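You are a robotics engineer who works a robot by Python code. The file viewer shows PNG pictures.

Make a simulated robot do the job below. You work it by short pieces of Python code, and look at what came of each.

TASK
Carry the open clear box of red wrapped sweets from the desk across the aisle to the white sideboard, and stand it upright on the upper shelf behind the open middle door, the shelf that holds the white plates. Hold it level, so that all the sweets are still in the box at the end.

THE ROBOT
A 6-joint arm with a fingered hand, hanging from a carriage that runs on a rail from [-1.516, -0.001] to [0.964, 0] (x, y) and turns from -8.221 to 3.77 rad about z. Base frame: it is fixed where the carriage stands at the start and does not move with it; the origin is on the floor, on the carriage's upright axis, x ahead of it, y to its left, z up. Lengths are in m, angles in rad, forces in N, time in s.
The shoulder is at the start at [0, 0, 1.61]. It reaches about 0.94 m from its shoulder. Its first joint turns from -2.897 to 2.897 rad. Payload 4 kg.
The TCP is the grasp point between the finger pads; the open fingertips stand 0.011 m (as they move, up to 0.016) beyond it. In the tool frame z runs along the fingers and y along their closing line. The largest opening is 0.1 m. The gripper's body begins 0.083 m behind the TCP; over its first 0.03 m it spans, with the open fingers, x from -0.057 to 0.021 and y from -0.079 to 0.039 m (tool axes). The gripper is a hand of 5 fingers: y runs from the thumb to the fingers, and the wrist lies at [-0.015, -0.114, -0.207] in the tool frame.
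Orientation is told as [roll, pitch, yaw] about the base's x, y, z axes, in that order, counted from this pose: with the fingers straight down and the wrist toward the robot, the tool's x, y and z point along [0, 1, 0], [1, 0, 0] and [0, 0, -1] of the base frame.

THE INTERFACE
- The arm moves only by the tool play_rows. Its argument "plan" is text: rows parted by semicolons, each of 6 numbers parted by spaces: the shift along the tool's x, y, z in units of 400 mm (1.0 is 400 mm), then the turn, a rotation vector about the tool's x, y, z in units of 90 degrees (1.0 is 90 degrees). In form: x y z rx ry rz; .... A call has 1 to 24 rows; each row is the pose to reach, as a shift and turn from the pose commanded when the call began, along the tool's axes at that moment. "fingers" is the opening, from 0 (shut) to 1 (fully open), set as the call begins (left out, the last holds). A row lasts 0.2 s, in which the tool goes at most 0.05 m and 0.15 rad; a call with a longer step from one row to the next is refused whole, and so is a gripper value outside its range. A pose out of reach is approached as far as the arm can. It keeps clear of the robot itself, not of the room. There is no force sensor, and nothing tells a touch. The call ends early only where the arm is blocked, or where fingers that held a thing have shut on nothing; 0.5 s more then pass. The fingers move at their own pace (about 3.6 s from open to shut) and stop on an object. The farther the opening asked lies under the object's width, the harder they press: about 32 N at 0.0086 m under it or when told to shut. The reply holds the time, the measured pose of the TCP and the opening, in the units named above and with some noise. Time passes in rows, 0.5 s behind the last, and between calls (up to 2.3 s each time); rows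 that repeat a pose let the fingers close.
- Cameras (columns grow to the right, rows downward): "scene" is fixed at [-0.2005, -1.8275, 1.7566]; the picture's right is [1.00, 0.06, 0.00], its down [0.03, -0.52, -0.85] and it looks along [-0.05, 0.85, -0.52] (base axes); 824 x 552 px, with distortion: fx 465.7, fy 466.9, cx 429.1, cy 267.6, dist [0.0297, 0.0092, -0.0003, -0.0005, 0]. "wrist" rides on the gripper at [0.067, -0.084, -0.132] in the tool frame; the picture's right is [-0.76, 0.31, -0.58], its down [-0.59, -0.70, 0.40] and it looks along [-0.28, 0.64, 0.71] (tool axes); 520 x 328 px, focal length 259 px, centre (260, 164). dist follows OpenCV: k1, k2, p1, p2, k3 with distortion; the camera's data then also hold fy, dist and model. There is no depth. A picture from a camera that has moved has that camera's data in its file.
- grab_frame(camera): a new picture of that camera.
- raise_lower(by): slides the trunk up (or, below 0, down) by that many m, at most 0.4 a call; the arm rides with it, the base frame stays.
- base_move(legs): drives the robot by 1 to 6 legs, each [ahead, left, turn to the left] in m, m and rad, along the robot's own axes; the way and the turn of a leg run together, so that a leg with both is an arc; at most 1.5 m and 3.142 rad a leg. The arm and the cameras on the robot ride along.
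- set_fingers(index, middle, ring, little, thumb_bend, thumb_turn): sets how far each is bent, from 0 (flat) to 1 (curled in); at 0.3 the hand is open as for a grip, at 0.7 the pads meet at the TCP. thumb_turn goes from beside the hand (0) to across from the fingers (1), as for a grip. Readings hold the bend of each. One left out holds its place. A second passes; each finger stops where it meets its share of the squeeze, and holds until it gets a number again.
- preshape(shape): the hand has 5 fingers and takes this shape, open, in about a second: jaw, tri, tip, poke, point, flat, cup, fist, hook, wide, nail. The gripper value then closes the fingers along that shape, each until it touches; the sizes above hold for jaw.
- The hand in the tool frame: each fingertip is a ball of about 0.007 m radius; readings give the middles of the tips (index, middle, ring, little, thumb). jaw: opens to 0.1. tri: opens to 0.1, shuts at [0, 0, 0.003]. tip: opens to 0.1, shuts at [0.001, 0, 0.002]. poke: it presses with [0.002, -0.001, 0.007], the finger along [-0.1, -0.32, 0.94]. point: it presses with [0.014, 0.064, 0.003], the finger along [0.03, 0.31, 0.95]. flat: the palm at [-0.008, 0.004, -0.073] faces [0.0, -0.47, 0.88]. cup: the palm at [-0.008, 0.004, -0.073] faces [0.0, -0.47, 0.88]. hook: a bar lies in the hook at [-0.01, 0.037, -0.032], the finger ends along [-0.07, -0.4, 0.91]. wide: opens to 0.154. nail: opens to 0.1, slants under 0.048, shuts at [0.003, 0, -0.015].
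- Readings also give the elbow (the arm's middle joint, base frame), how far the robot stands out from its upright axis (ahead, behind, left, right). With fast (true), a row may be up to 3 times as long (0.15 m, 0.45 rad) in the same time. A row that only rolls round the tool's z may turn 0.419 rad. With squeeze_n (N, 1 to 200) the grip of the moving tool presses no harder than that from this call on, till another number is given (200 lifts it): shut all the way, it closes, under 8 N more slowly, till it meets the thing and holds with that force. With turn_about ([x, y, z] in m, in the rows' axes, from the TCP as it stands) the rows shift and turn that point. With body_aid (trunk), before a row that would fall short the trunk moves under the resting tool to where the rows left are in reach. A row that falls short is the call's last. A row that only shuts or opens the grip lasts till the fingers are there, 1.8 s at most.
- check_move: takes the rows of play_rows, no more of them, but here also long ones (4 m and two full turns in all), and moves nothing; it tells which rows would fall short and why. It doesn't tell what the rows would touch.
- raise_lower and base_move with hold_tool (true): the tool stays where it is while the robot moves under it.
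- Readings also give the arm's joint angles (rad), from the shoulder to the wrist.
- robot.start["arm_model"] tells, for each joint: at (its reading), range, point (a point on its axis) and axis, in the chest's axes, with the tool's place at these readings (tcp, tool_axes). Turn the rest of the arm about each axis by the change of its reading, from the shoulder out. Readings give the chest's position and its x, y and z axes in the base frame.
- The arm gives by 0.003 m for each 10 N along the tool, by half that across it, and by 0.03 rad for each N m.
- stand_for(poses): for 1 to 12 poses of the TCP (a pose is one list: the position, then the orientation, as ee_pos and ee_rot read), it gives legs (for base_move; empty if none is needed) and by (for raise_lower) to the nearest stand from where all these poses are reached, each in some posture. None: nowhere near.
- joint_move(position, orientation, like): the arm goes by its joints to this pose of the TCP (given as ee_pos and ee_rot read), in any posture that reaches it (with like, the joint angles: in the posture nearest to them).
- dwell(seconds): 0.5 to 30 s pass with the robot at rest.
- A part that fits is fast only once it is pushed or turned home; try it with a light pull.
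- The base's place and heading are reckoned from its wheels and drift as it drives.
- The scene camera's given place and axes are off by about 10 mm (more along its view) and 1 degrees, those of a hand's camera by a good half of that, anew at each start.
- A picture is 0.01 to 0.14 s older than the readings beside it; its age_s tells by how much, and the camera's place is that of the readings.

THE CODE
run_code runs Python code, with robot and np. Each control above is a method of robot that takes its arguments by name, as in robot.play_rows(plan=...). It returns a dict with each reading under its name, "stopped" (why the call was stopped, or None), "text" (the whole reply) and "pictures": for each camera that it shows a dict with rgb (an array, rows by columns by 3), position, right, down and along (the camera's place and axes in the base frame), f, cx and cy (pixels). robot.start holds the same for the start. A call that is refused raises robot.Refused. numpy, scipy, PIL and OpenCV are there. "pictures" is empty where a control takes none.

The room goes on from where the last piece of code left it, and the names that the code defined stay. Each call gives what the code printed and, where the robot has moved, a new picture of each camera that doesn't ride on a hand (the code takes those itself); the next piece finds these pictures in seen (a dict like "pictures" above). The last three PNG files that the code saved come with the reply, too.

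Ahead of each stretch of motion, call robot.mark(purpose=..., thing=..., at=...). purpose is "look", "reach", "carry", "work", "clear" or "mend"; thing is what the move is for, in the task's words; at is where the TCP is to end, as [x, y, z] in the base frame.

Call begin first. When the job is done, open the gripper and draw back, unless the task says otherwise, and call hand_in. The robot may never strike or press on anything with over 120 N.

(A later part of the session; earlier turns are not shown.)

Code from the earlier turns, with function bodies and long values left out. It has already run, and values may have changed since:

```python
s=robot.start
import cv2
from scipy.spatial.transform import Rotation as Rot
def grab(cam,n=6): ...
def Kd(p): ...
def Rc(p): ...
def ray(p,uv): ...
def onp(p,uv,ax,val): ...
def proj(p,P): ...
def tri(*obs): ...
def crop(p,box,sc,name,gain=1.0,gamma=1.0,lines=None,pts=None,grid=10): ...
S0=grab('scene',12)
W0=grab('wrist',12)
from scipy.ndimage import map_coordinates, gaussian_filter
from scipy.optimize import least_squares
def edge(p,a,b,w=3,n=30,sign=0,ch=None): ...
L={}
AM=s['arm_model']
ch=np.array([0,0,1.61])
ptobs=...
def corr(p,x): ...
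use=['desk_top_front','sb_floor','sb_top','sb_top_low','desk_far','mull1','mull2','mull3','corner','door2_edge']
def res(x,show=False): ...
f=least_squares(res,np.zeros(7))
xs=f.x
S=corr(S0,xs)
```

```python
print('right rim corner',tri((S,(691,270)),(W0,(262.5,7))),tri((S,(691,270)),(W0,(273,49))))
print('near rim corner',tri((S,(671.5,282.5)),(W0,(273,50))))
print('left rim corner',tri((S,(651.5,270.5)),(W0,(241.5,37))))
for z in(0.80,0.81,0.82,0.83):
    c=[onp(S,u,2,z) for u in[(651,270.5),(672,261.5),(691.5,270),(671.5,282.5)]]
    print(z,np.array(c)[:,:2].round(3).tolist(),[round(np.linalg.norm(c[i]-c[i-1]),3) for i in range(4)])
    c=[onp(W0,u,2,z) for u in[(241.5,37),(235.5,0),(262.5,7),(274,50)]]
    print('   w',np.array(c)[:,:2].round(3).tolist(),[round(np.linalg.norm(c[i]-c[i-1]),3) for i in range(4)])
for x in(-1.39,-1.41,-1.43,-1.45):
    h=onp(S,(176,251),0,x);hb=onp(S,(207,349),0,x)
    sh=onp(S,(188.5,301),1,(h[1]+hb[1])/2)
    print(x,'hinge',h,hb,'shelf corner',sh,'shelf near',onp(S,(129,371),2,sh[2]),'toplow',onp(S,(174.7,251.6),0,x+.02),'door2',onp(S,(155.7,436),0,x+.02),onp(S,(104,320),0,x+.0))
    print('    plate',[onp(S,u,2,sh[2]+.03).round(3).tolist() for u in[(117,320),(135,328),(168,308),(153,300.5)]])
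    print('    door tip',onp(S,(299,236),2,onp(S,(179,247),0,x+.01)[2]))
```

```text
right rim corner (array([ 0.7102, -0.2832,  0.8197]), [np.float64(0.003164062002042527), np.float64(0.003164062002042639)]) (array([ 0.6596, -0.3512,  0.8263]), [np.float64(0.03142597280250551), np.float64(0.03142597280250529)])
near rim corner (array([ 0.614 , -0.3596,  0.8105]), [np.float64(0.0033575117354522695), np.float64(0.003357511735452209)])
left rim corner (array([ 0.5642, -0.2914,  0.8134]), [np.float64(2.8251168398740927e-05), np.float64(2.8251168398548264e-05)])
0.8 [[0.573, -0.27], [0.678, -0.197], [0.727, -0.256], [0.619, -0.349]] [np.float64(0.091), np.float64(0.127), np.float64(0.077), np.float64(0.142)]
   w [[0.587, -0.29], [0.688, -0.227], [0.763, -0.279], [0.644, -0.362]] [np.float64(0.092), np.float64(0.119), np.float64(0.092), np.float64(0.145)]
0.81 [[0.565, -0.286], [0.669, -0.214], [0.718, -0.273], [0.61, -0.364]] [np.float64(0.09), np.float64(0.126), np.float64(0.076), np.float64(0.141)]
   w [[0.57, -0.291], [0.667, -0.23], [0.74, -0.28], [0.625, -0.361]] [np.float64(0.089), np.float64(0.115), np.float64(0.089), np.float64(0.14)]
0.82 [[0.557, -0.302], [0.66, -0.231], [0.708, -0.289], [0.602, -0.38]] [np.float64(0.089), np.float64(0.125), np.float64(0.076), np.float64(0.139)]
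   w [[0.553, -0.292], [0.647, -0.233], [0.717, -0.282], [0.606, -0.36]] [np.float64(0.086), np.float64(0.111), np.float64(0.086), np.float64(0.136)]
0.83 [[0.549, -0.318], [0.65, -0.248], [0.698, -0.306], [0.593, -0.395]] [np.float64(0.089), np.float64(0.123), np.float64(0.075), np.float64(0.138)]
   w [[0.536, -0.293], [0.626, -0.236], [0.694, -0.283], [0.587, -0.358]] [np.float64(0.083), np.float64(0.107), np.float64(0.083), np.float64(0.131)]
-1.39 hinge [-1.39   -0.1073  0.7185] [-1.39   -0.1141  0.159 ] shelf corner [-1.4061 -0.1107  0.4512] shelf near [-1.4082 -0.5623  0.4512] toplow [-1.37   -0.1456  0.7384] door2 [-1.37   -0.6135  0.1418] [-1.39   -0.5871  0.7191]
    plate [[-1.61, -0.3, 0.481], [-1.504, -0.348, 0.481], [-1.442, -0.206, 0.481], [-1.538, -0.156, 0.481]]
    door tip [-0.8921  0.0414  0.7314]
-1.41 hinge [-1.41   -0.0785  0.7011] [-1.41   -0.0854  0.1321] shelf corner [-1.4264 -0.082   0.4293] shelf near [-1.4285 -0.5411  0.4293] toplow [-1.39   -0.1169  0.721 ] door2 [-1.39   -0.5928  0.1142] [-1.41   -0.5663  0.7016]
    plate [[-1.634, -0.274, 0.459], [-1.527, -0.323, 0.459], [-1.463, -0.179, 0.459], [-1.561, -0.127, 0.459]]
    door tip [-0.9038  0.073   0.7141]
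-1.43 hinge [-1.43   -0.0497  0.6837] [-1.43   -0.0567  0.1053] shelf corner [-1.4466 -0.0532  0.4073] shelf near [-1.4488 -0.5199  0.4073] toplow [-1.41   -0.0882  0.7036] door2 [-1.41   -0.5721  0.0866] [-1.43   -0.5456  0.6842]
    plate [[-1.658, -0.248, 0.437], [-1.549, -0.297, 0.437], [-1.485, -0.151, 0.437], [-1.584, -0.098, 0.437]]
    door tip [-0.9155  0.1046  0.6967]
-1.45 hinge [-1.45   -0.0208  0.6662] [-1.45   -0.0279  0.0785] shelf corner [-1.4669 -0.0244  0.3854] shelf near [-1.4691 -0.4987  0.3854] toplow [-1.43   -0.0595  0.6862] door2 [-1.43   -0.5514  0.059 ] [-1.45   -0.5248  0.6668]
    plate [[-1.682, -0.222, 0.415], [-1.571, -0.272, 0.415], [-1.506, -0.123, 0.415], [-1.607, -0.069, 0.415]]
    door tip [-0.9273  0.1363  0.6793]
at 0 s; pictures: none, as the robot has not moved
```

```python
Q0=np.array(AM['at']);RG=np.array(AM['range']);PT=np.array(AM['point']);AX=np.array(AM['axis'])
T0=np.array(AM['tcp']);R0=np.array(AM['tool_axes']).T
RB=np.array([[0,1,0],[1,0,0],[0,0,-1.]])
def rv(a,t):
    a=a/np.linalg.norm(a);K=np.array([[0,-a[2],a[1]],[a[2],0,-a[0]],[-a[1],a[0],0]]);return np.eye(3)+np.sin(t)*K+(1-np.cos(t))*K@K
def Rz(a): return rv(np.array([0,0,1.]),a)
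def fk(q,chest=(0,0,1.61),hd=0):
    R=Rz(hd);t=np.array(chest,float);pts=[]
    for i in range(7):
        pts.append(R@PT[i]+t)
        if i==2: continue
        Ri=rv(AX[i],q[i]-Q0[i]); t=t+R@(PT[i]-Ri@PT[i]); R=R@Ri
    return R@T0+t,R@R0,np.array(pts)
IDX=[0,1,3,4,5,6]
def ik(P,R,chest,q0,hd=0):
    def f(x):
        q=np.zeros(7);q[IDX]=x;p,r,_=fk(q,chest,hd)
        return np.r_[p-P,0.2*Rot.from_matrix(r@R.T).as_rotvec()]
    x0=np.clip(np.array(q0)[IDX],RG[IDX,0]+1e-3,RG[IDX,1]-1e-3)
    o=least_squares(f,x0,bounds=(RG[IDX,0],RG[IDX,1]),max_nfev=40)
    q=np.zeros(7);q[IDX]=o.x
    return q,np.linalg.norm(o.fun),np.min(np.r_[o.x-RG[IDX,0],RG[IDX,1]-o.x])
def Ree(rpy): return Rot.from_euler('xyz',rpy).as_matrix()@RB
def rpy(R): return Rot.from_matrix(R@RB.T).as_euler('xyz')
def Rg(yaw,ty,tx):
    # yaw: heading of closing line (deg); ty: tilt about the closing line (+: index side up); tx: thumb side lowered
    return Rz(np.radians(yaw))@rv(np.array([0,1.,0]),-np.radians(tx))@rv(np.array([1.,0,0]),np.radians(ty))@RB
WR=np.array([-0.015,-0.114,-0.207])
print(Rg(0,20,8),Rg(0,20,8)@WR)
import time;t0=time.time()
Pp=np.array([-1.545,-0.42,0.447])
for ty,tx,yaws in[(20,8,(120,135,150,165,180)),(0,10,(165,180,195)),(-20,5,(195,210,225,240,270))]:
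  for yaw in yaws:
    for xc in(-1.0,-1.1,-1.2,-1.3):
        R=Rg(yaw,ty,tx)
        q,e,m=min((ik(Pp,R,(xc,0,1.05),q0) for q0 in([1.9,.4,0,.8,.7,-.5,0],)),key=lambda a:a[1])
        if e<.002:
            pts=fk(q,(xc,0,1.05))[2]
            print(ty,tx,yaw,xc,q.round(2),round(m,2),'el',pts[3].round(2),'j5',pts[4].round(3),'wr',pts[5].round(3))
print(time.time()-t0)
```

```text
[[-0.0476  0.9903  0.1308]
 [ 0.9397  0.      0.342 ]
 [ 0.3387  0.1392 -0.9305]] [-0.1392 -0.0849  0.1717]
20 8 135 -1.2 [ 1.81  0.78  0.    0.17  1.21 -0.66  1.28] 0.14 el [-1.27 -0.28  0.81] j5 [-1.31  -0.454  0.635] wr [-1.386 -0.459  0.619]
20 8 135 -1.3 [ 1.59  0.65  0.    0.4   1.47 -0.8   1.18] 0.0 el [-1.3  -0.26  0.78] j5 [-1.309 -0.454  0.622] wr [-1.386 -0.459  0.618]
20 8 150 -1.1 [ 2.04  0.61  0.    0.56  0.99 -0.54  0.92] 0.48 el [-1.21 -0.22  0.77] j5 [-1.306 -0.41   0.635] wr [-1.382 -0.416  0.619]
20 8 150 -1.2 [ 1.82  0.45  0.    0.84  1.24 -0.66  0.83] 0.22 el [-1.25 -0.19  0.73] j5 [-1.304 -0.411  0.626] wr [-1.382 -0.416  0.619]
20 8 150 -1.3 [ 1.58  0.4   0.    0.9   1.47 -0.72  0.83] 0.0 el [-1.3  -0.18  0.72] j5 [-1.305 -0.409  0.62 ] wr [-1.383 -0.416  0.617]
20 8 165 -1.0 [ 2.3   0.73  0.    0.36  0.56 -0.33  0.8 ] 0.33 el [-1.18 -0.21  0.8 ] j5 [-1.318 -0.358  0.649] wr [-1.388 -0.374  0.619]
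20 8 165 -1.1 [ 2.11  0.4   0.    0.94  0.79 -0.57  0.68] 0.67 el [-1.19 -0.16  0.72] j5 [-1.313 -0.357  0.631] wr [-1.388 -0.374  0.619]
20 8 165 -1.2 [ 1.88  0.27  0.    1.14  1.04 -0.65  0.65] 0.43 el [-1.24 -0.13  0.7 ] j5 [-1.312 -0.357  0.625] wr [-1.388 -0.374  0.619]
20 8 165 -1.3 [ 1.61  0.21  0.    1.21  1.3  -0.69  0.66] 0.16 el [-1.3  -0.11  0.7 ] j5 [-1.312 -0.356  0.622] wr [-1.388 -0.374  0.619]
20 8 180 -1.0 [ 2.41  0.56  0.    0.69  0.3  -0.42  0.59] 0.45 el [-1.17 -0.15  0.76] j5 [-1.338 -0.304  0.642] wr [-1.406 -0.335  0.619]
20 8 180 -1.1 [ 2.23  0.29  0.    1.12  0.48 -0.58  0.56] 0.63 el [-1.19 -0.11  0.71] j5 [-1.335 -0.303  0.629] wr [-1.406 -0.335  0.619]
20 8 180 -1.2 [ 1.99  0.13  0.    1.33  0.72 -0.65  0.56] 0.74 el [-1.24 -0.08  0.69] j5 [-1.335 -0.303  0.625] wr [-1.406 -0.335  0.619]
20 8 180 -1.3 [ 1.69  0.06  0.    1.42  1.02 -0.68  0.57] 0.45 el [-1.31 -0.06  0.68] j5 [-1.335 -0.302  0.622] wr [-1.406 -0.335  0.619]
0 10 165 -1.2 [ 1.84  0.59  0.    0.63  1.25 -0.69  0.47] 0.21 el [-1.26 -0.23  0.76] j5 [-1.32  -0.441  0.639] wr [-1.398 -0.444  0.631]
0 10 180 -1.1 [ 2.08  0.53  0.    0.76  0.88 -0.59  0.29] 0.59 el [-1.21 -0.19  0.75] j5 [-1.321 -0.392  0.645] wr [-1.397 -0.405  0.631]
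0 10 180 -1.2 [ 1.87  0.38  0.    1.01  1.13 -0.68  0.23] 0.34 el [-1.25 -0.17  0.72] j5 [-1.32  -0.394  0.637] wr [-1.397 -0.405  0.631]
0 10 180 -1.3 [ 1.62  0.32  0.    1.09  1.38 -0.73  0.22] 0.09 el [-1.31 -0.15  0.71] j5 [-1.319 -0.394  0.633] wr [-1.397 -0.405  0.631]
0 10 195 -1.0 [ 2.35  0.67  0.    0.52  0.42 -0.42  0.2 ] 0.49 el [-1.18 -0.19  0.78] j5 [-1.336 -0.342  0.657] wr [-1.406 -0.367  0.631]
0 10 195 -1.1 [ 2.17  0.38  0.    1.02  0.63 -0.62  0.13] 0.69 el [-1.2  -0.14  0.72] j5 [-1.333 -0.341  0.641] wr [-1.406 -0.367  0.631]
0 10 195 -1.2 [ 1.94  0.23  0.    1.24  0.87 -0.69  0.1 ] 0.59 el [-1.24 -0.11  0.7 ] j5 [-1.332 -0.342  0.636] wr [-1.406 -0.367  0.631]
0 10 195 -1.3 [ 1.66  0.16  0.    1.33  1.15 -0.72  0.1 ] 0.31 el [-1.31 -0.1   0.69] j5 [-1.332 -0.342  0.633] wr [-1.406 -0.367  0.631]
-20 5 195 -1.1 [ 2.06  0.77  0.    0.31  0.88 -0.52  0.04] 0.28 el [-1.23 -0.25  0.81] j5 [-1.33  -0.431  0.659] wr [-1.404 -0.441  0.636]
-20 5 195 -1.2 [ 1.85  0.53  0.    0.75  1.17 -0.69 -0.13] 0.3 el [-1.26 -0.21  0.75] j5 [-1.326 -0.433  0.644] wr [-1.404 -0.441  0.636]
-20 5 195 -1.3 [ 1.63  0.47  0.    0.86  1.41 -0.76 -0.16] 0.06 el [-1.31 -0.2   0.74] j5 [-1.326 -0.433  0.639] wr [-1.404 -0.441  0.636]
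-20 5 210 -1.1 [ 2.11  0.5   0.    0.83  0.76 -0.61 -0.27] 0.71 el [-1.21 -0.18  0.74] j5 [-1.329 -0.383  0.649] wr [-1.403 -0.404  0.636]
-20 5 210 -1.2 [ 1.89  0.35  0.    1.07  1.   -0.7  -0.32] 0.46 el [-1.25 -0.16  0.71] j5 [-1.327 -0.385  0.642] wr [-1.403 -0.404  0.636]
-20 5 210 -1.3 [ 1.64  0.29  0.    1.16  1.26 -0.74 -0.34] 0.21 el [-1.31 -0.14  0.71] j5 [-1.327 -0.385  0.639] wr [-1.403 -0.404  0.636]
-20 5 225 -1.0 [ 2.37  0.67  0.    0.55  0.29 -0.44 -0.36] 0.49 el [-1.19 -0.18  0.78] j5 [-1.346 -0.335  0.661] wr [-1.412 -0.367  0.636]
-20 5 225 -1.1 [ 2.2   0.37  0.    1.05  0.49 -0.64 -0.4 ] 0.66 el [-1.2  -0.14  0.72] j5 [-1.342 -0.334  0.646] wr [-1.412 -0.367  0.636]
-20 5 225 -1.2 [ 1.97  0.22  0.    1.28  0.73 -0.72 -0.43] 0.74 el [-1.25 -0.11  0.7 ] j5 [-1.342 -0.334  0.64 ] wr [-1.412 -0.367  0.636]
-20 5 225 -1.3 [ 1.69  0.14  0.    1.38  1.01 -0.74 -0.43] 0.45 el [-1.31 -0.09  0.69] j5 [-1.341 -0.334  0.638] wr [-1.412 -0.367  0.636]
-20 5 240 -1.0 [ 2.48  0.61  0.    0.67  0.   -0.48 -0.49] 0.38 el [-1.19 -0.15  0.77] j5 [-1.371 -0.289  0.658] wr [-1.43  -0.335  0.636]
-20 5 240 -1.1 [ 2.33  0.31  0.    1.15  0.14 -0.66 -0.47] 0.54 el [-1.2  -0.11  0.71] j5 [-1.37  -0.286  0.644] wr [-1.43  -0.335  0.636]
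-20 5 240 -1.2 [ 2.1   0.13  0.    1.4   0.37 -0.73 -0.47] 0.76 el [-1.24 -0.07  0.69] j5 [-1.369 -0.286  0.639] wr [-1.43  -0.335  0.636]
-20 5 240 -1.3 [ 1.81  0.02  0.    1.53  0.66 -0.75 -0.48] 0.8 el [-1.31 -0.04  0.68] j5 [-1.369 -0.286  0.637] wr [-1.43  -0.335  0.636]
-20 5 270 -1.1 [ 2.59  0.39  0.    1.03 -0.55 -0.64 -0.6 ] 0.28 el [-1.25 -0.09  0.72] j5 [-1.454 -0.219  0.646] wr [-1.488 -0.289  0.636]
-20 5 270 -1.2 [ 2.44  0.14  0.    1.39 -0.46 -0.73 -0.52] 0.42 el [-1.27 -0.06  0.69] j5 [-1.457 -0.217  0.639] wr [-1.488 -0.289  0.636]
-20 5 270 -1.3 [ 2.2  -0.05  0.    1.61 -0.24 -0.76 -0.5 ] 0.66 el [-1.31 -0.02  0.68] j5 [-1.458 -0.217  0.637] wr [-1.488 -0.289  0.636]
0.7323970794677734
at 0 s; pictures: none, as the robot has not moved
```

```python
P0=np.array([0.1398,-0.3901,0.9765])
q=Q0.copy()
for zc in np.arange(1.61,1.29,-0.04):
    q,e,m=ik(P0,R0,(0,0,zc),q);print(round(zc,2),q.round(2),round(e,4),round(m,3))
def slerp(Ra,Rb,t): return Ra@Rot.from_rotvec(t*Rot.from_matrix(Ra.T@Rb).as_rotvec()).as_matrix()
zc=1.31
Pa=np.array([0.637,-0.29,0.88]);Ra=Rg(-54,18,10)
for t in np.linspace(0,1,7):
    q,e,m=ik(P0+(Pa-P0)*t,slerp(R0,Ra,t),(0,0,zc),q);print('app',q.round(2),round(e,4),round(m,3),fk(q,(0,0,zc))[2][3].round(2))
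q,e,m=ik(np.array([0.637,-0.29,0.79]),Ra,(0,0,zc),q);print('grasp',q.round(2),round(e,4),round(m,3),fk(q,(0,0,zc))[2][3:6].round(2))
Pb=np.array([-0.1,-0.42,0.75])
for t in np.linspace(0,1,9):
    P=Pa+(Pb-Pa)*t;P[2]=0.87 if t<.8 else 0.87+(0.75-.87)*(t-.8)/.2
    q,e,m=ik(P,Rg(-54-141*t,18,10),(0,0,zc),q);print('swing',q.round(2),round(e,4),round(m,3),fk(q,(0,0,zc))[2][3].round(2))
```

```text
1.61 [ 1.7   0.32  0.    1.07 -1.45 -0.93 -0.31] 0.0 0.018
1.57 [ 1.67  0.26  0.    1.25 -1.47 -0.94 -0.19] 0.0252 0.0
1.53 [ 1.65  0.19  0.    1.47 -1.47 -0.94 -0.09] 0.0492 0.0
1.49 [ 1.64  0.13  0.    1.66 -1.47 -0.94 -0.01] 0.0701 0.0
1.45 [ 1.64  0.08  0.    1.83 -1.47 -0.94  0.06] 0.0892 0.0
1.41 [ 1.63  0.05  0.    1.97 -1.47 -0.92  0.13] 0.107 0.0
1.37 [ 1.64  0.03  0.    2.09 -1.47 -0.9   0.19] 0.124 0.0
1.33 [ 1.64  0.02  0.    2.19 -1.47 -0.88  0.25] 0.1405 0.0
1.29 [ 1.66  0.03  0.    2.28 -1.47 -0.83  0.31] 0.1565 0.0
app [ 1.65  0.02  0.    2.23 -1.47 -0.86  0.28] 0.1486 0.0 [-0.   -0.05  0.94]
app [ 1.48  0.08  0.    2.16 -1.47 -0.86  0.56] 0.1069 0.0 [ 0.01 -0.07  0.94]
app [ 1.29  0.19  0.    2.05 -1.47 -0.92  0.82] 0.0639 0.0 [ 0.03 -0.1   0.95]
app [ 1.1   0.32  0.    1.9  -1.47 -1.05  1.07] 0.021 0.0 [ 0.07 -0.14  0.97]
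app [ 0.88  0.34  0.    1.78 -1.04 -1.18  0.93] 0.0 0.427 [ 0.1  -0.12  0.97]
app [ 0.57  0.35  0.    1.64 -0.11 -1.14  0.39] 0.0 0.871 [ 0.14 -0.09  0.97]
app [ 0.37  0.5   0.    1.33  0.32 -0.95  0.3 ] 0.0 1.058 [ 0.2  -0.08  1.  ]
grasp [ 0.39  0.49  0.    1.07  0.22 -0.69  0.41] 0.0 1.031 [[ 0.19 -0.08  1.  ]
 [ 0.42 -0.17  0.96]
 [ 0.49 -0.22  0.96]]
swing [ 0.38  0.5   0.    1.31  0.3  -0.92  0.32] 0.0 1.085 [ 0.2  -0.08  1.  ]
swing [ 0.3   0.36  0.    1.54  0.87 -0.95  0.07] 0.0 0.593 [ 0.16 -0.05  0.98]
swing [ 0.26  0.3   0.    1.68  1.36 -0.87 -0.13] 0.0 0.111 [ 0.14 -0.04  0.97]
swing [ 0.31  0.16  0.    1.83  1.47 -0.77 -0.05] 0.0236 0.0 [ 0.09 -0.03  0.95]
swing [ 0.43  0.01  0.    1.96  1.47 -0.72  0.08] 0.0507 0.0 [ 0.04 -0.02  0.94]
swing [ 0.6  -0.09  0.    2.04  1.47 -0.71  0.18] 0.0704 0.0 [ 0.   -0.    0.94]
swing [ 0.82 -0.13  0.    2.06  1.47 -0.71  0.25] 0.0832 0.0 [-0.01  0.01  0.94]
swing [ 1.06 -0.08  0.    1.87  1.47 -0.71  0.4 ] 0.0767 0.0 [ 0.   -0.01  0.94]
swing [ 1.28  0.12  0.    1.4   1.47 -0.72  0.66] 0.0542 0.0 [ 0.02 -0.08  0.95]
at 0 s; pictures: none, as the robot has not moved
```

```python
def rows(poses,Pc,Rcm):
    return '; '.join(' '.join('%.5f'%v for v in np.r_[Rcm.T@(P-Pc)/0.4,Rot.from_matrix(Rcm.T@R).as_rotvec()/(np.pi/2)]) for P,R in poses)
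def steps(poses,Pc,Rcm):
    a=[(Pc,Rcm)]+list(poses)
    return max(np.linalg.norm(a[i+1][0]-a[i][0]) for i in range(len(a)-1)),max(Rot.from_matrix(a[i][1].T@a[i+1][1]).magnitude() for i in range(len(a)-1))
def ease(n,r=0.25):
    t=(np.arange(n)+.5)/n;v=np.minimum(1,np.minimum(t,1-t)/r);return np.cumsum(v)/v.sum()
def sim(poses,chest,q,every=2):
    for i,(P,R) in enumerate(poses):
        q,e,m=ik(P,R,chest,q)
        if i%every==0 or i==len(poses)-1 or e>1e-3: 
            pts=fk(q,chest)[2];print(i,P.round(3),q.round(2),round(e,4),round(m,2),'el',pts[3].round(2),'j5',pts[4].round(3),'wr',pts[5].round(3))
    return q
TY,TX=18,10
P1=np.array([0.32,-0.29,1.05]);R1=Rg(-54,TY,TX)
path1=[(P0+(P1-P0)*t,slerp(R0,R1,t)) for t in ease(10)]
print(steps(path1,P0,R0))
q=sim(path1,(0,0,1.61),Q0,1)
print(robot.check_move(plan=rows(path1,P0,R0))['text'])
q=sim([(np.array([0.637,-0.29,z]),R1) for z in(0.88,0.83,0.79)],(0.3,0,1.44),q,1)
Pa=np.array([0.637,-0.29,0.87]);Pb=np.array([0.2,-0.42,0.87])
q=sim([(Pa+(Pb-Pa)*t+np.array([0,-0.06,0])*np.sin(np.pi*t),Rg(-54-141*t,TY,TX)) for t in ease(24,.2)],(0.3,0,1.44),q)
```

```text
(np.float64(0.028795745251657286), 0.12862059439625878)
0 [ 0.145 -0.387  0.978] [ 1.69  0.3   0.    1.1  -1.45 -0.92 -0.28] 0.0 0.02 el [-0.02 -0.14  1.27] j5 [-0.047 -0.382  1.186] wr [ 0.028 -0.401  1.184]
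1 [ 0.159 -0.38   0.984] [ 1.68  0.25  0.    1.18 -1.44 -0.89 -0.18] 0.0 0.03 el [-0.01 -0.13  1.26] j5 [-0.039 -0.37   1.188] wr [ 0.037 -0.388  1.187]
2 [ 0.182 -0.366  0.994] [ 1.64  0.17  0.    1.31 -1.4  -0.85 -0.04] 0.0 0.07 el [-0.01 -0.1   1.25] j5 [-0.024 -0.346  1.193] wr [ 0.052 -0.365  1.192]
3 [ 0.206 -0.353  1.004] [ 1.59  0.09  0.    1.44 -1.32 -0.81  0.08] 0.0 0.14 el [-0.   -0.07  1.24] j5 [-0.007 -0.321  1.197] wr [ 0.069 -0.341  1.196]
4 [ 0.23  -0.34   1.013] [ 1.53  0.02  0.    1.55 -1.21 -0.79  0.18] 0.0 0.25 el [ 0.   -0.04  1.24] j5 [ 0.012 -0.292  1.201] wr [ 0.087 -0.317  1.2  ]
5 [ 0.254 -0.327  1.023] [ 1.44 -0.06  0.    1.65 -1.07 -0.77  0.27] 0.0 0.4 el [ 0.   -0.01  1.24] j5 [ 0.034 -0.263  1.204] wr [ 0.107 -0.291  1.205]
6 [ 0.277 -0.314  1.033] [ 1.33 -0.13  0.    1.74 -0.88 -0.76  0.34] 0.0 0.58 el [-0.    0.01  1.24] j5 [ 0.058 -0.232  1.208] wr [ 0.128 -0.265  1.21 ]
7 [ 0.301 -0.301  1.042] [ 1.17 -0.19  0.    1.81 -0.65 -0.75  0.4 ] 0.0 0.76 el [-0.01  0.03  1.24] j5 [ 0.084 -0.2    1.212] wr [ 0.151 -0.239  1.215]
8 [ 0.315 -0.293  1.048] [ 1.06 -0.22  0.    1.84 -0.49 -0.75  0.43] 0.0 0.72 el [-0.02  0.04  1.24] j5 [ 0.101 -0.181  1.215] wr [ 0.166 -0.223  1.218]
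9 [ 0.32 -0.29  1.05] [ 1.02 -0.23  0.    1.85 -0.43 -0.75  0.44] 0.0 0.71 el [-0.02  0.04  1.24] j5 [ 0.106 -0.174  1.216] wr [ 0.171 -0.218  1.219]
every row is in reach
fingertips at the last pose, as now bent (base frame): [[0.356, -0.33, 1.061], [0.346, -0.342, 1.053], [0.332, -0.352, 1.051], [0.312, -0.359, 1.066], [0.287, -0.244, 1.037]]
0 [ 0.637 -0.29   0.88 ] [ 0.95 -0.2   0.    1.83 -0.36 -0.75  0.43] 0.0 0.74 el [0.28 0.03 1.07] j5 [ 0.423 -0.174  1.045] wr [ 0.488 -0.218  1.049]
1 [ 0.637 -0.29   0.83 ] [ 0.94 -0.19  0.    1.66 -0.3  -0.61  0.37] 0.0 0.91 el [0.28 0.03 1.07] j5 [ 0.425 -0.172  1.007] wr [ 0.488 -0.218  0.999]
2 [ 0.637 -0.29   0.79 ] [ 0.93 -0.16  0.    1.51 -0.27 -0.49  0.33] 0.0 0.99 el [0.29 0.02 1.07] j5 [ 0.427 -0.172  0.976] wr [ 0.488 -0.218  0.959]
0 [ 0.635 -0.292  0.87 ] [ 0.95 -0.21  0.    1.8  -0.33 -0.72  0.42] 0.0 0.77 el [0.28 0.03 1.07] j5 [ 0.423 -0.172  1.038] wr [ 0.487 -0.218  1.039]
2 [ 0.616 -0.306  0.87 ] [ 0.95 -0.23  0.    1.82 -0.22 -0.72  0.41] 0.0 0.74 el [0.27 0.04 1.07] j5 [ 0.418 -0.164  1.038] wr [ 0.476 -0.216  1.039]
4 [ 0.578 -0.332  0.87 ] [ 0.92 -0.26  0.    1.85  0.02 -0.71  0.41] 0.0 0.72 el [0.26 0.05 1.07] j5 [ 0.415 -0.152  1.038] wr [ 0.461 -0.216  1.039]
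6 [ 0.532 -0.362  0.87 ] [ 0.88 -0.26  0.    1.85  0.33 -0.71  0.4 ] 0.0 0.72 el [0.26 0.05 1.07] j5 [ 0.421 -0.146  1.038] wr [ 0.448 -0.22   1.039]
8 [ 0.487 -0.388  0.87 ] [ 0.84 -0.23  0.    1.82  0.63 -0.72  0.39] 0.0 0.74 el [0.27 0.04 1.07] j5 [ 0.434 -0.151  1.038] wr [ 0.442 -0.228  1.039]
10 [ 0.441 -0.407  0.87 ] [ 0.83 -0.17  0.    1.77  0.91 -0.72  0.38] 0.0 0.56 el [0.28 0.02 1.07] j5 [ 0.451 -0.165  1.038] wr [ 0.438 -0.242  1.039]
12 [ 0.396 -0.421  0.87 ] [ 0.85 -0.1   0.    1.7   1.15 -0.71  0.37] 0.0 0.31 el [ 0.3  -0.    1.07] j5 [ 0.467 -0.189  1.038] wr [ 0.435 -0.26   1.039]
14 [ 0.35  -0.428  0.87 ] [ 0.89 -0.01  0.    1.61  1.36 -0.71  0.37] 0.0 0.11 el [ 0.32 -0.03  1.07] j5 [ 0.478 -0.222  1.039] wr [ 0.429 -0.283  1.039]
16 [ 0.305 -0.43   0.87 ] [ 0.98  0.05  0.    1.53  1.47 -0.7   0.43] 0.0078 0.0 el [ 0.33 -0.05  1.07] j5 [ 0.47  -0.256  1.036] wr [ 0.41  -0.306  1.036]
17 [ 0.282 -0.429  0.87 ] [ 1.04  0.06  0.    1.5   1.47 -0.7   0.48] 0.0174 0.0 el [ 0.33 -0.05  1.07] j5 [ 0.456 -0.269  1.032] wr [ 0.393 -0.315  1.032]
18 [ 0.259 -0.427  0.87 ] [ 1.11  0.08  0.    1.46  1.47 -0.71  0.54] 0.0268 0.0 el [ 0.33 -0.06  1.07] j5 [ 0.441 -0.282  1.028] wr [ 0.375 -0.324  1.028]
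19 [ 0.238 -0.425  0.87 ] [ 1.17  0.1   0.    1.43  1.47 -0.71  0.6 ] 0.0354 0.0 el [ 0.33 -0.07  1.07] j5 [ 0.426 -0.295  1.025] wr [ 0.358 -0.333  1.024]
20 [ 0.221 -0.423  0.87 ] [ 1.21  0.11  0.    1.4   1.47 -0.72  0.64] 0.0419 0.0 el [ 0.33 -0.07  1.08] j5 [ 0.414 -0.305  1.022] wr [ 0.344 -0.34   1.022]
21 [ 0.209 -0.421  0.87 ] [ 1.25  0.13  0.    1.37  1.47 -0.72  0.67] 0.0463 0.0 el [ 0.33 -0.08  1.08] j5 [ 0.405 -0.313  1.02 ] wr [ 0.334 -0.345  1.02 ]
22 [ 0.202 -0.42   0.87 ] [ 1.27  0.14  0.    1.35  1.47 -0.72  0.69] 0.0489 0.0 el [ 0.33 -0.08  1.08] j5 [ 0.4   -0.318  1.019] wr [ 0.328 -0.349  1.018]
23 [ 0.2  -0.42  0.87] [ 1.27  0.14  0.    1.35  1.47 -0.72  0.7 ] 0.0498 0.0 el [ 0.33 -0.08  1.08] j5 [ 0.398 -0.319  1.019] wr [ 0.326 -0.35   1.018]
at 0 s; pictures: scene
```

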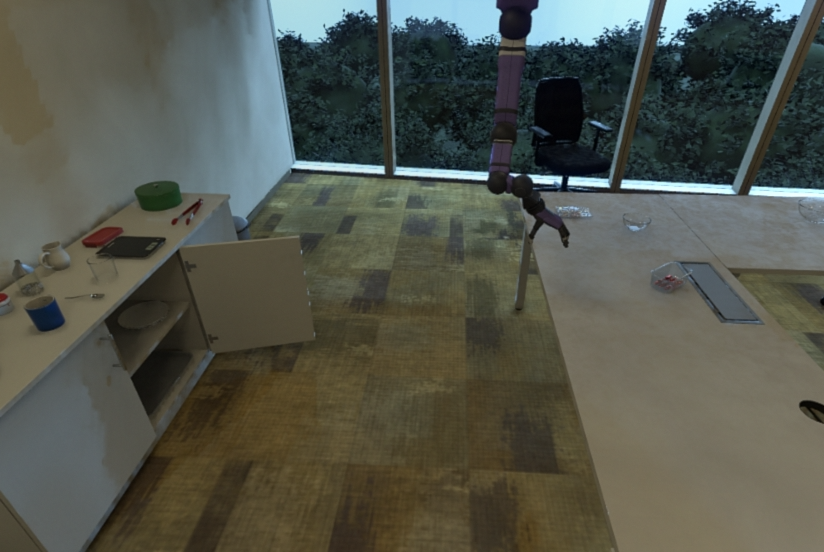

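```python
def show(r,keys=('t','stopped','ee_pos','ee_rot','grip_width','bend','joint angles','robot x, y, heading','chest position','trunk travel left (down, up)')):
    print({k:r.get(k) for k in keys})
robot.mark(purpose='reach',thing='open clear box of red wrapped sweets',at=[0.637,-0.29,0.795])
r=robot.play_rows(plan=rows(path1,P0,R0));print(r['text'])
r1=r;S1=grab('scene',6);W1=grab('wrist',8)
print(rpy(R1))
crop(W1,(0,0,520,328),2,'w.png',gain=1.4,grid=50)
```

```text
t: 2.5
ee_pos: [0.3215, -0.2905, 1.0496]
ee_rot: [0.316, -0.176, -0.944]
grip_width: 0.1
shape: jaw
bend: [0.3, 0.3, 0.3, 0.3, 0.3, 0.98]
fingertips: [[0.0054, 0.0548, 0.0004], [-0.0111, 0.0577, 0.0044], [-0.028, 0.0572, -0.0003], [-0.0434, 0.0528, -0.021], [-0.0001, -0.058, 0.0026]]
joint angles: [1.023, -0.229, 0.0, 1.852, -0.429, -0.745, 0.44]
elbow: [-0.0261, 0.0411, 1.2414]
joints allow a turn about the tool's z of: [1.047, -0.873]
trunk travel left (down, up): [-0.563, 0.037]
robot x, y, heading: [-0.0007, -0.0005, 0.0]
stands out: [0.369, 0.097, 0.11, 0.37]
chest position: [0.0007, 0.0008, 1.6103]
chest axes: [[1.0, 0.0, 0.0], [0.0, 1.0, 0.0], [0.0, 0.0, 1.0]]
[ 0.3142 -0.1745 -0.9425]
at 2 s; pictures: scene, w.png
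```

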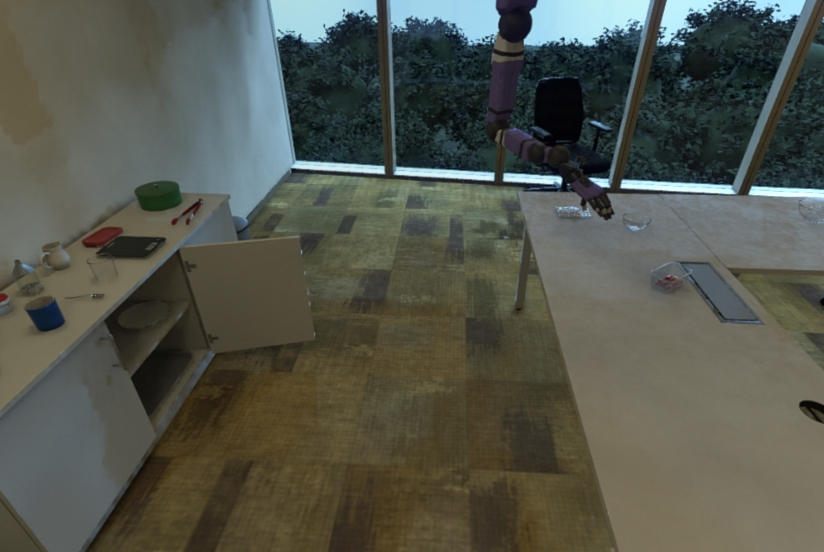

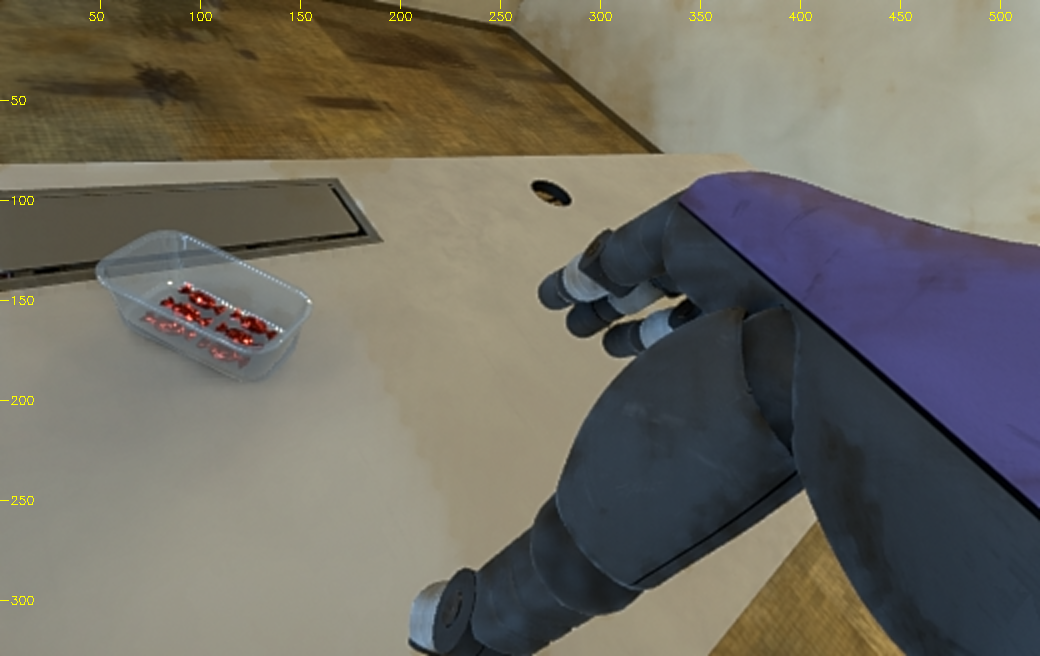

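```python
crop(W1,(35,80,200,200),8,'w.png',gain=1.5)
def tips(r):
    R=Ree(r['ee_rot']);return np.array(r['ee_pos'])+np.array(r['fingertips'])@R.T
crop(W1,(180,100,360,328),5,'w2.png',gain=2,pts=tips(r1))
crop(corr(S1,xs),(480,110,630,230),8,'arm.png',gain=2.0,gamma=0.8,pts=np.r_[tips(r1),fk(r1['joint angles'])[2]])
```

```text
at 2 s; pictures: w.png, w2.png, arm.png
```

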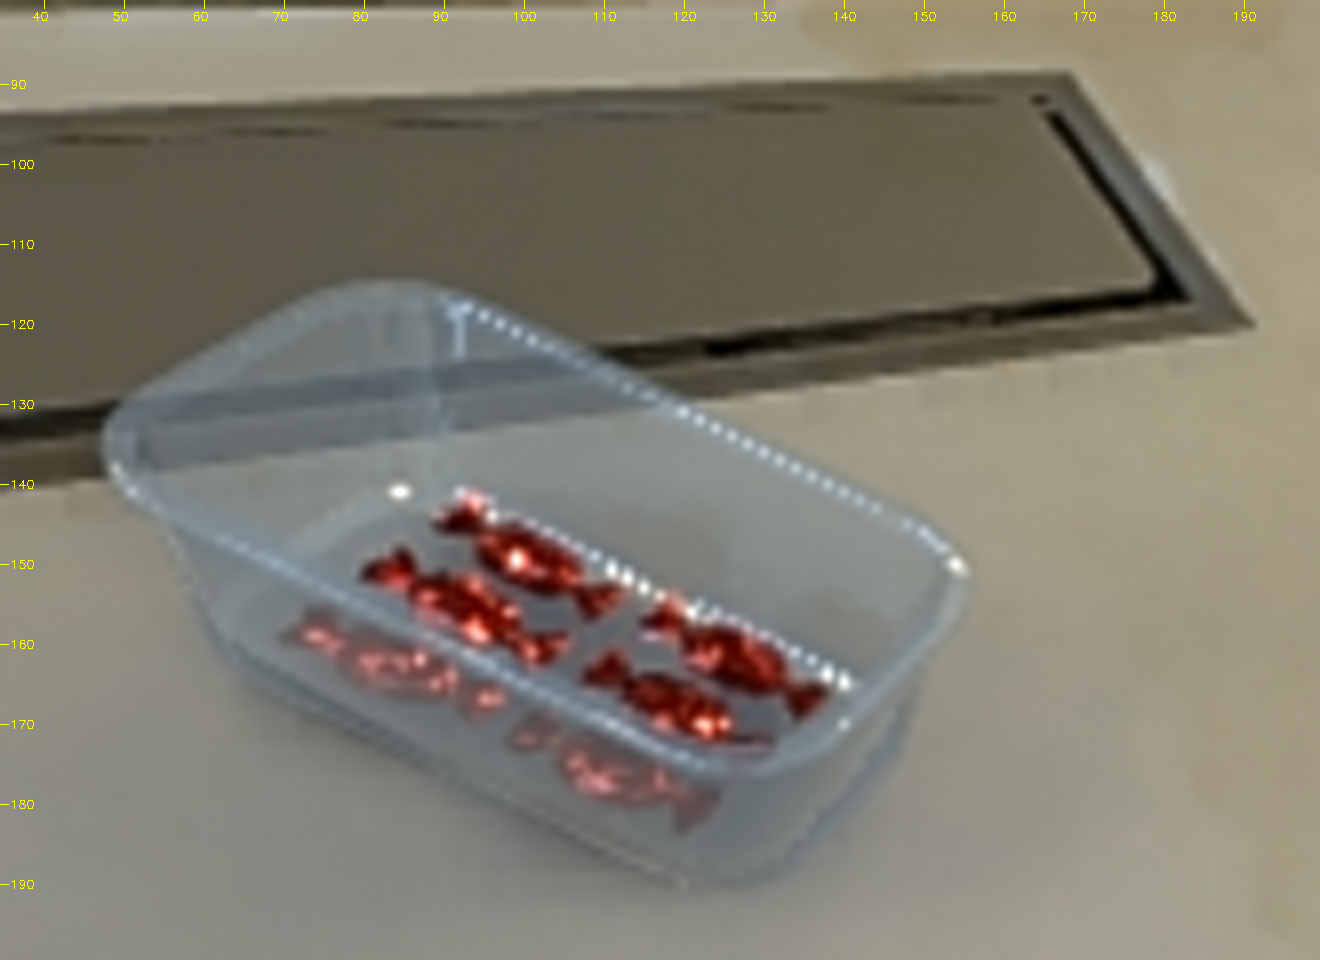

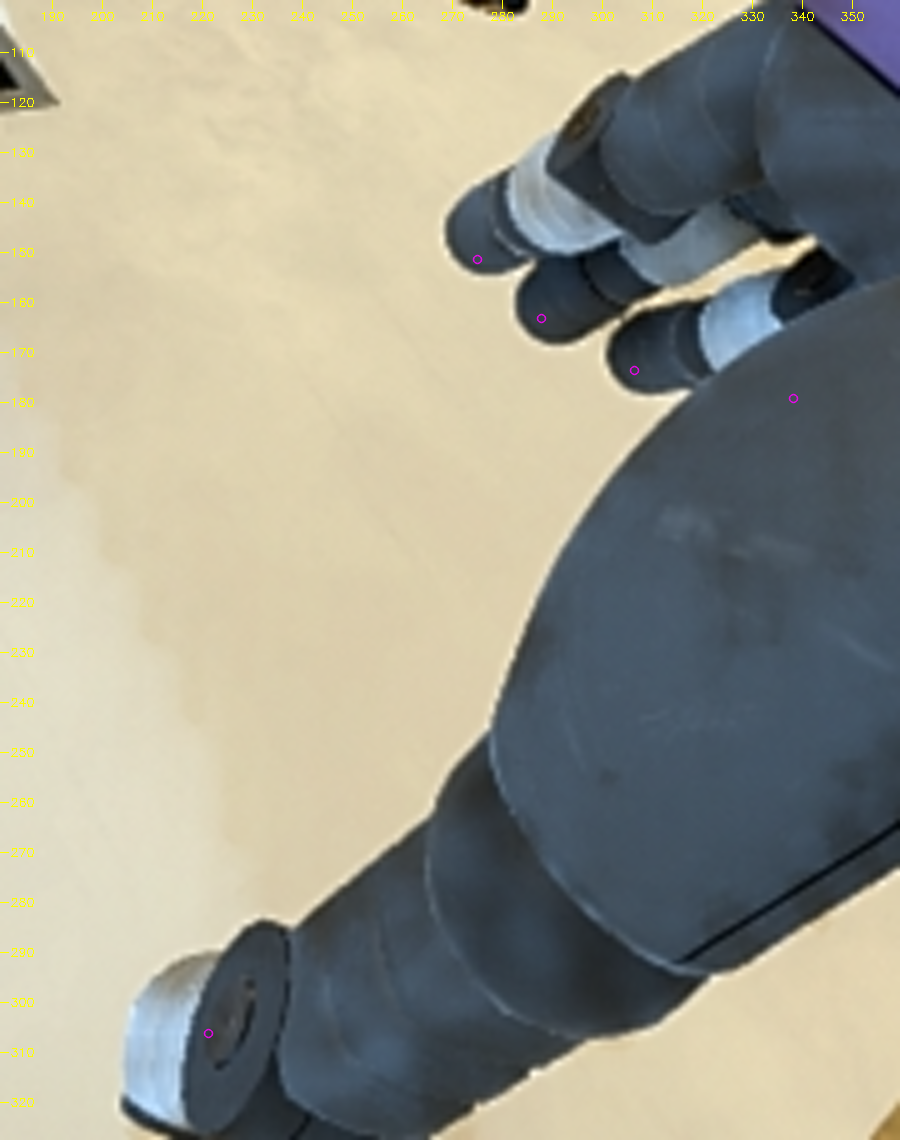

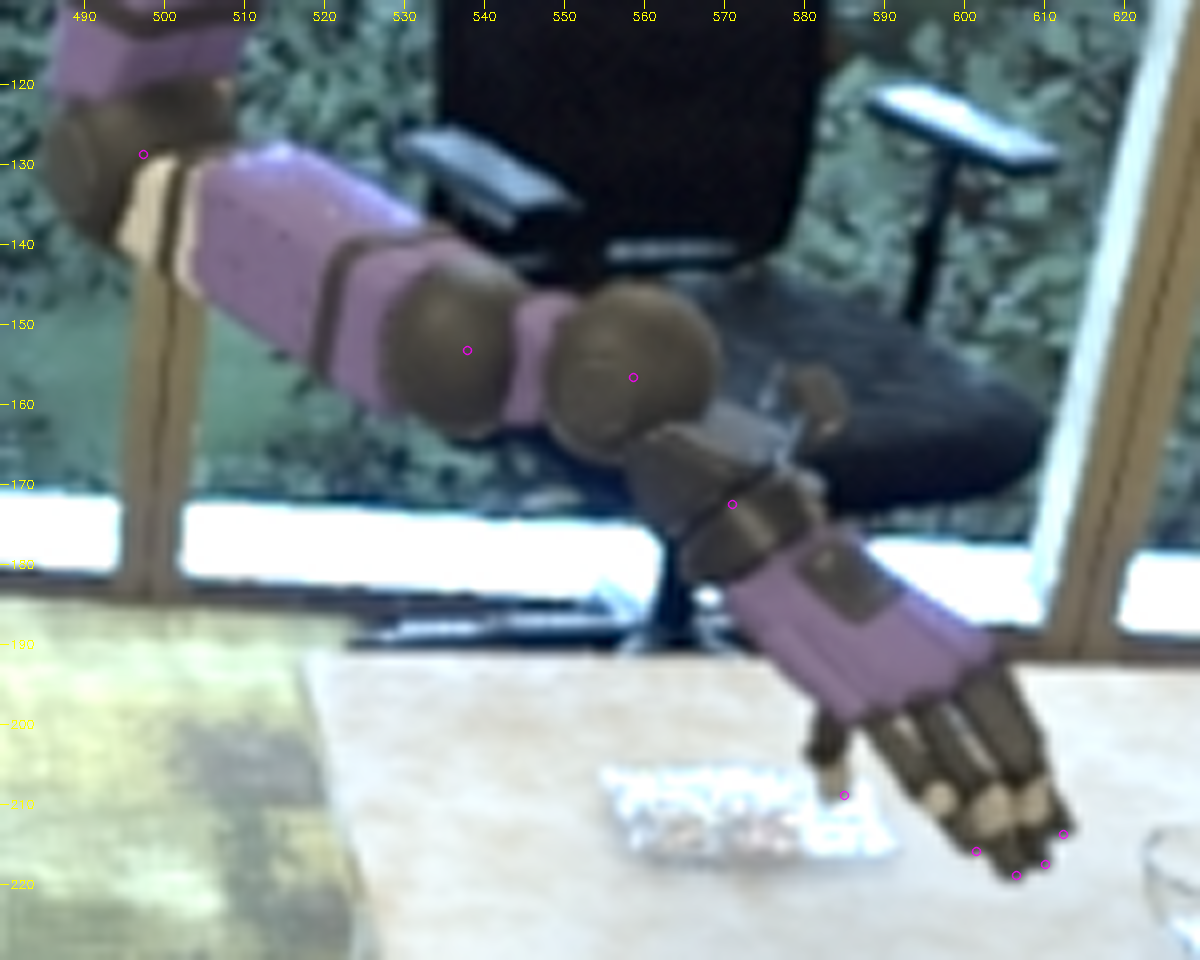

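```python
def cp(pts,x0,y0,sc): return (np.array(pts,float)+.5)/sc-.5+[x0,y0]
def wcorr(p,x):
    q=dict(p);R=Rc(p)
    U,_,V=np.linalg.svd(R);R=U@V
    q['right'],q['down'],q['along']=Rot.from_rotvec(x[:3]).as_matrix()@R;q['position']=np.array(p['position'])+R.T@x[3:6];return q
def sdr(P,b):
    d=(P[:2]-b[:2])@Rz(b[2])[:2,:2];d=np.abs(d)-np.array([b[3],b[4]])/2+b[5]
    return np.linalg.norm(np.maximum(d,0))+min(d.max(),0)-b[5]
def rrect(b,z=None,grow=0):
    out=[];r=b[5]+grow
    for k,(sx,sy) in enumerate([(1,1),(-1,1),(-1,-1),(1,-1)]):
        for a in np.linspace(0,np.pi/2,5)+k*np.pi/2: out.append([sx*(b[3]/2-b[5])+r*np.cos(a),sy*(b[4]/2-b[5])+r*np.sin(a),0])
    out.append(out[0]);return np.array(out)@Rz(b[2]).T+[b[0],b[1],b[6] if z is None else z]
rim1=cp([(102,440),(115,405),(200,355),(300,298),(390,279),(460,292),(600,360),(750,434),(900,505),(955,550),(970,585),(955,625),(900,682),(840,745),(750,778),(680,767),(500,680),(300,585),(150,515),(112,480)],35,80,8)
rim0=cp([(271,10),(305,200),(525,60),(560,150),(610,330),(637,430),(615,478),(500,452),(400,410)],205,0,9)
rimS=cp([(140,237),(260,176),(340,147),(519,230),(460,275)],635,245,9)
flap=[[(S0,(720.8,322.2)),(W0,(314.8,84.8)),(W1,tuple(cp((1256,324),35,80,8)))],[(S0,(764.5,324)),(W0,(322.6,62.3)),(W1,tuple(cp((1072,72),35,80,8)))]]
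tipobs=[(277.5,145.7),(291,159.7),(309.5,169.7)]
ptobs+= [(fk(r1['joint angles'])[2][5],(558.3,156.2)),(fk(r1['joint angles'])[2][4],(537.5,153))]
def cam(p,x): return corr(p,x[:7]) if 'dist' in p else wcorr(p,x[7:13])
rims=[(W1,rim1,0.7),(W0,rim0,1.0),(S0,rimS,0.7)]
def res2(x):
    r=list(res(x[:7]));r+=list(x[7:10]/0.008)+list(x[10:13]/0.004)
    b=x[13:20]
    for p,U,sg in rims:
        c=cam(p,x)
        for u in U:
            P=onp(c,u,2,b[6]);r.append(sdr(P,b)/(np.linalg.norm(P-c['position'])/c['f']*sg*1.3))
    for i,o in enumerate(flap):
        P=np.r_[x[21+2*i:23+2*i],x[20]]
        for p,u in o: r+=list((proj(cam(p,x),P)[0]-u)/0.7)
    r+=list(((proj(cam(W1,x),tips(r1)[:3])-tipobs)/1.5).ravel())
    return np.array(r)
x0=np.r_[xs,np.zeros(6),0.637,-0.29,0.63,0.13,0.09,0.015,0.815,0.757,.73,-.516,.868,-.516]
f=least_squares(res2,x0,x_scale=0.01);X=f.x
print('scene',np.degrees(X[:3]),X[3:6],'wrist',np.degrees(X[7:10]),X[10:13]);print('box',X[13:20],np.degrees(X[15]),'desk',X[20:])
print(f.fun.round(1)); print(np.sqrt(np.diag(np.linalg.inv(f.jac.T@f.jac))))
B=X[13:20]
crop(cam(W1,X),(35,80,200,200),8,'w.png',gain=1.5,lines=[rrect(B),rrect(B,X[20]-.002,-0.01)])
```

```text
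scene [-0.4561 -0.4068 -0.4717] [-0.0017  0.0002 -0.0001] wrist [0.2873 0.3444 0.3899] [-0.0009  0.0025  0.0002]
box [ 0.6405 -0.288   0.6171  0.1642  0.0916  0.0264  0.8086] 35.356752879034495 desk [ 0.7526  0.7328 -0.5157  0.8725 -0.5157]
[-0.5  0.7 -0.5  0.5  0.3  0.3 -0.2  0.3 -0.5  0.3  0.1 -0.7 -0.6 -0.6 -0.3  0.4  0.1  0.5  0.3  0.2 -0.7 -0.6 -0.7 -0.2  0.  -0.   0.   0.6  0.8
  0.9 -0.2  0.6  0.1 -0.5  0.  -0.1  0.1  0.4  0.  -0.2 -0.1  0.4 -0.6 -0.5 -0.5 -0.3  0.1  0.4 -0.1 -0.3 -0.   0.3 -0.4 -0.5  0.1  0.6  0.1  0.4
  0.4 -0.3  0.8  1.6 -0.3  0.3  0.7 -0.3 -0.3  0.2 -0.3 -0.2  0.3 -0.   0.   0.  -0.3  0.   0.5 -0.2 -0.1  0.2  0.8 -0.3 -0.4 -0.3 -0.2]
[0.0008 0.0008 0.0035 0.0055 0.0048 0.0021 0.0035 0.003  0.004  0.0052 0.0011 0.0011 0.0029 0.0028 0.0027 0.0147 0.0023 0.0014 0.0028 0.0028 0.0033
 0.0032 0.0027 0.0039 0.0033]
at 2 s; pictures: w.png
```

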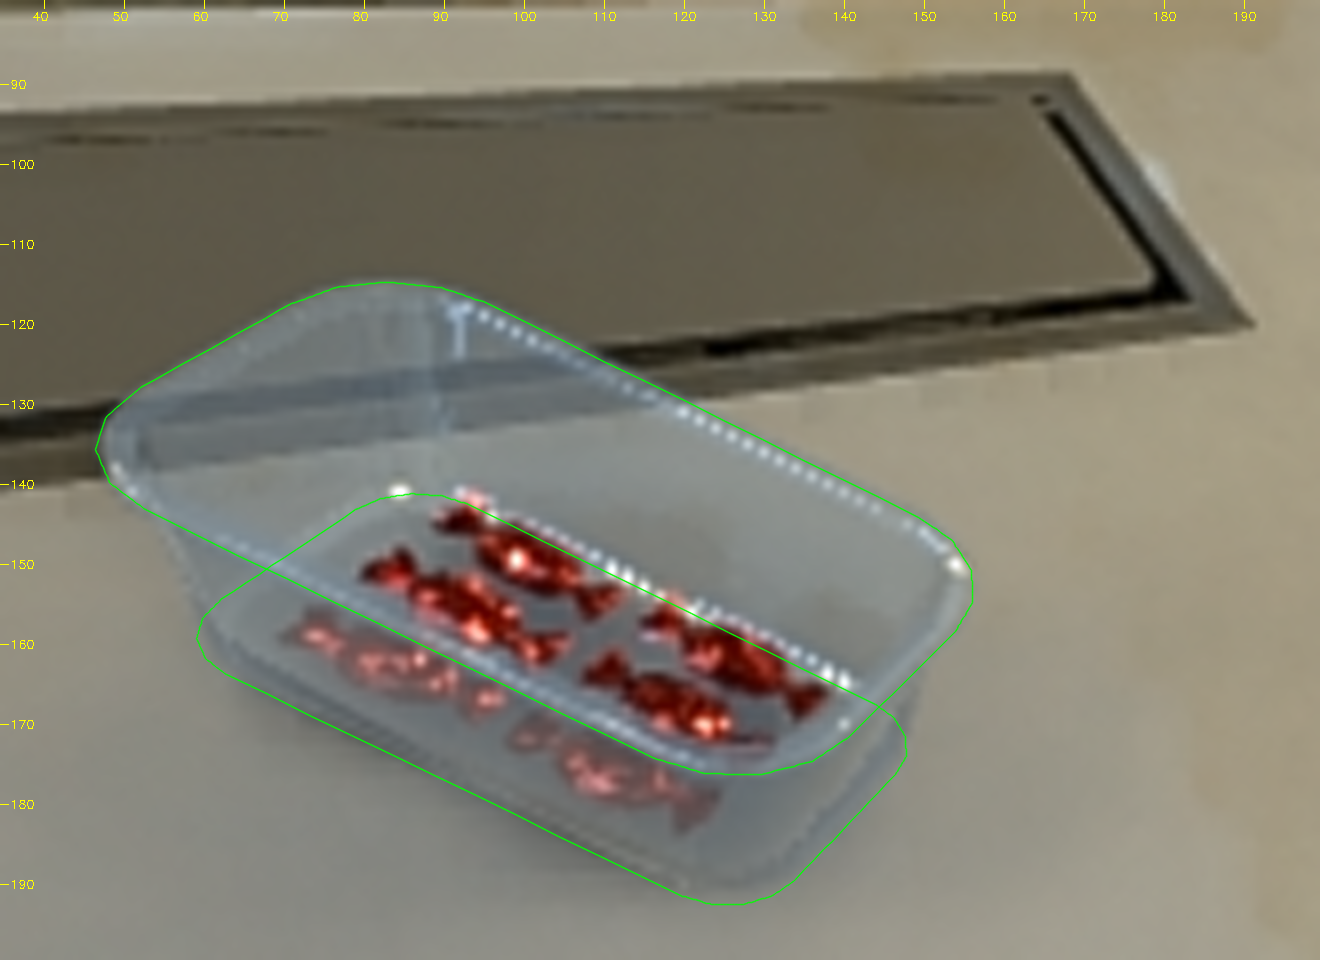

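```python
robot.mark(purpose='reach',thing='open clear box of red wrapped sweets',at=[0.645,-0.285,0.791])
r=robot.preshape(shape='wide');show(r);print(r['fingertips'])
r=robot.base_move(legs=[[0.31,0,0]]);show(r)
r2=r;S2=grab('scene',6);W2=grab('wrist',8)
crop(cam(W2,X),(0,0,520,328),3,'w.png',gain=1.4,grid=50,lines=[rrect(B)])
crop(cam(S2,X),(570,110,730,300),6,'arm.png',gain=2.0,gamma=0.8,pts=np.r_[tips(r2),fk(r2['joint angles'],r2['chest position'])[2]],lines=[rrect(B)])
```

```text
{'t': 3.4, 'stopped': None, 'ee_pos': [0.3212, -0.2906, 1.0497], 'ee_rot': [0.317, -0.176, -0.943], 'grip_width': 0.1521, 'bend': [0.1, 0.13, 0.12, 0.0, 0.0, 1.0], 'joint angles': [1.026, -0.229, 0.0, 1.852, -0.431, -0.745, 0.438], 'robot x, y, heading': [-0.0007, -0.0005, 0.0], 'chest position': [0.0007, 0.0008, 1.6103], 'trunk travel left (down, up)': [-0.563, 0.037]}
[[0.0059, 0.0823, -0.0202], [-0.0115, 0.0836, -0.0148], [-0.0284, 0.0806, -0.0173], [-0.0465, 0.0741, -0.0404], [-0.0011, -0.0843, -0.0137]]
{'t': 5.7, 'stopped': None, 'ee_pos': [0.6352, -0.2865, 1.051], 'ee_rot': [0.315, -0.177, -0.935], 'grip_width': 0.1532, 'bend': [0.1, 0.13, 0.1, 0.0, 0.0, 1.0], 'joint angles': [1.025, -0.229, 0.0, 1.852, -0.431, -0.745, 0.438], 'robot x, y, heading': [0.3131, -0.0005, 0.007], 'chest position': [0.312, -0.0001, 1.6104], 'trunk travel left (down, up)': [-0.563, 0.037]}
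at 6 s; pictures: scene, w.png, arm.png
```

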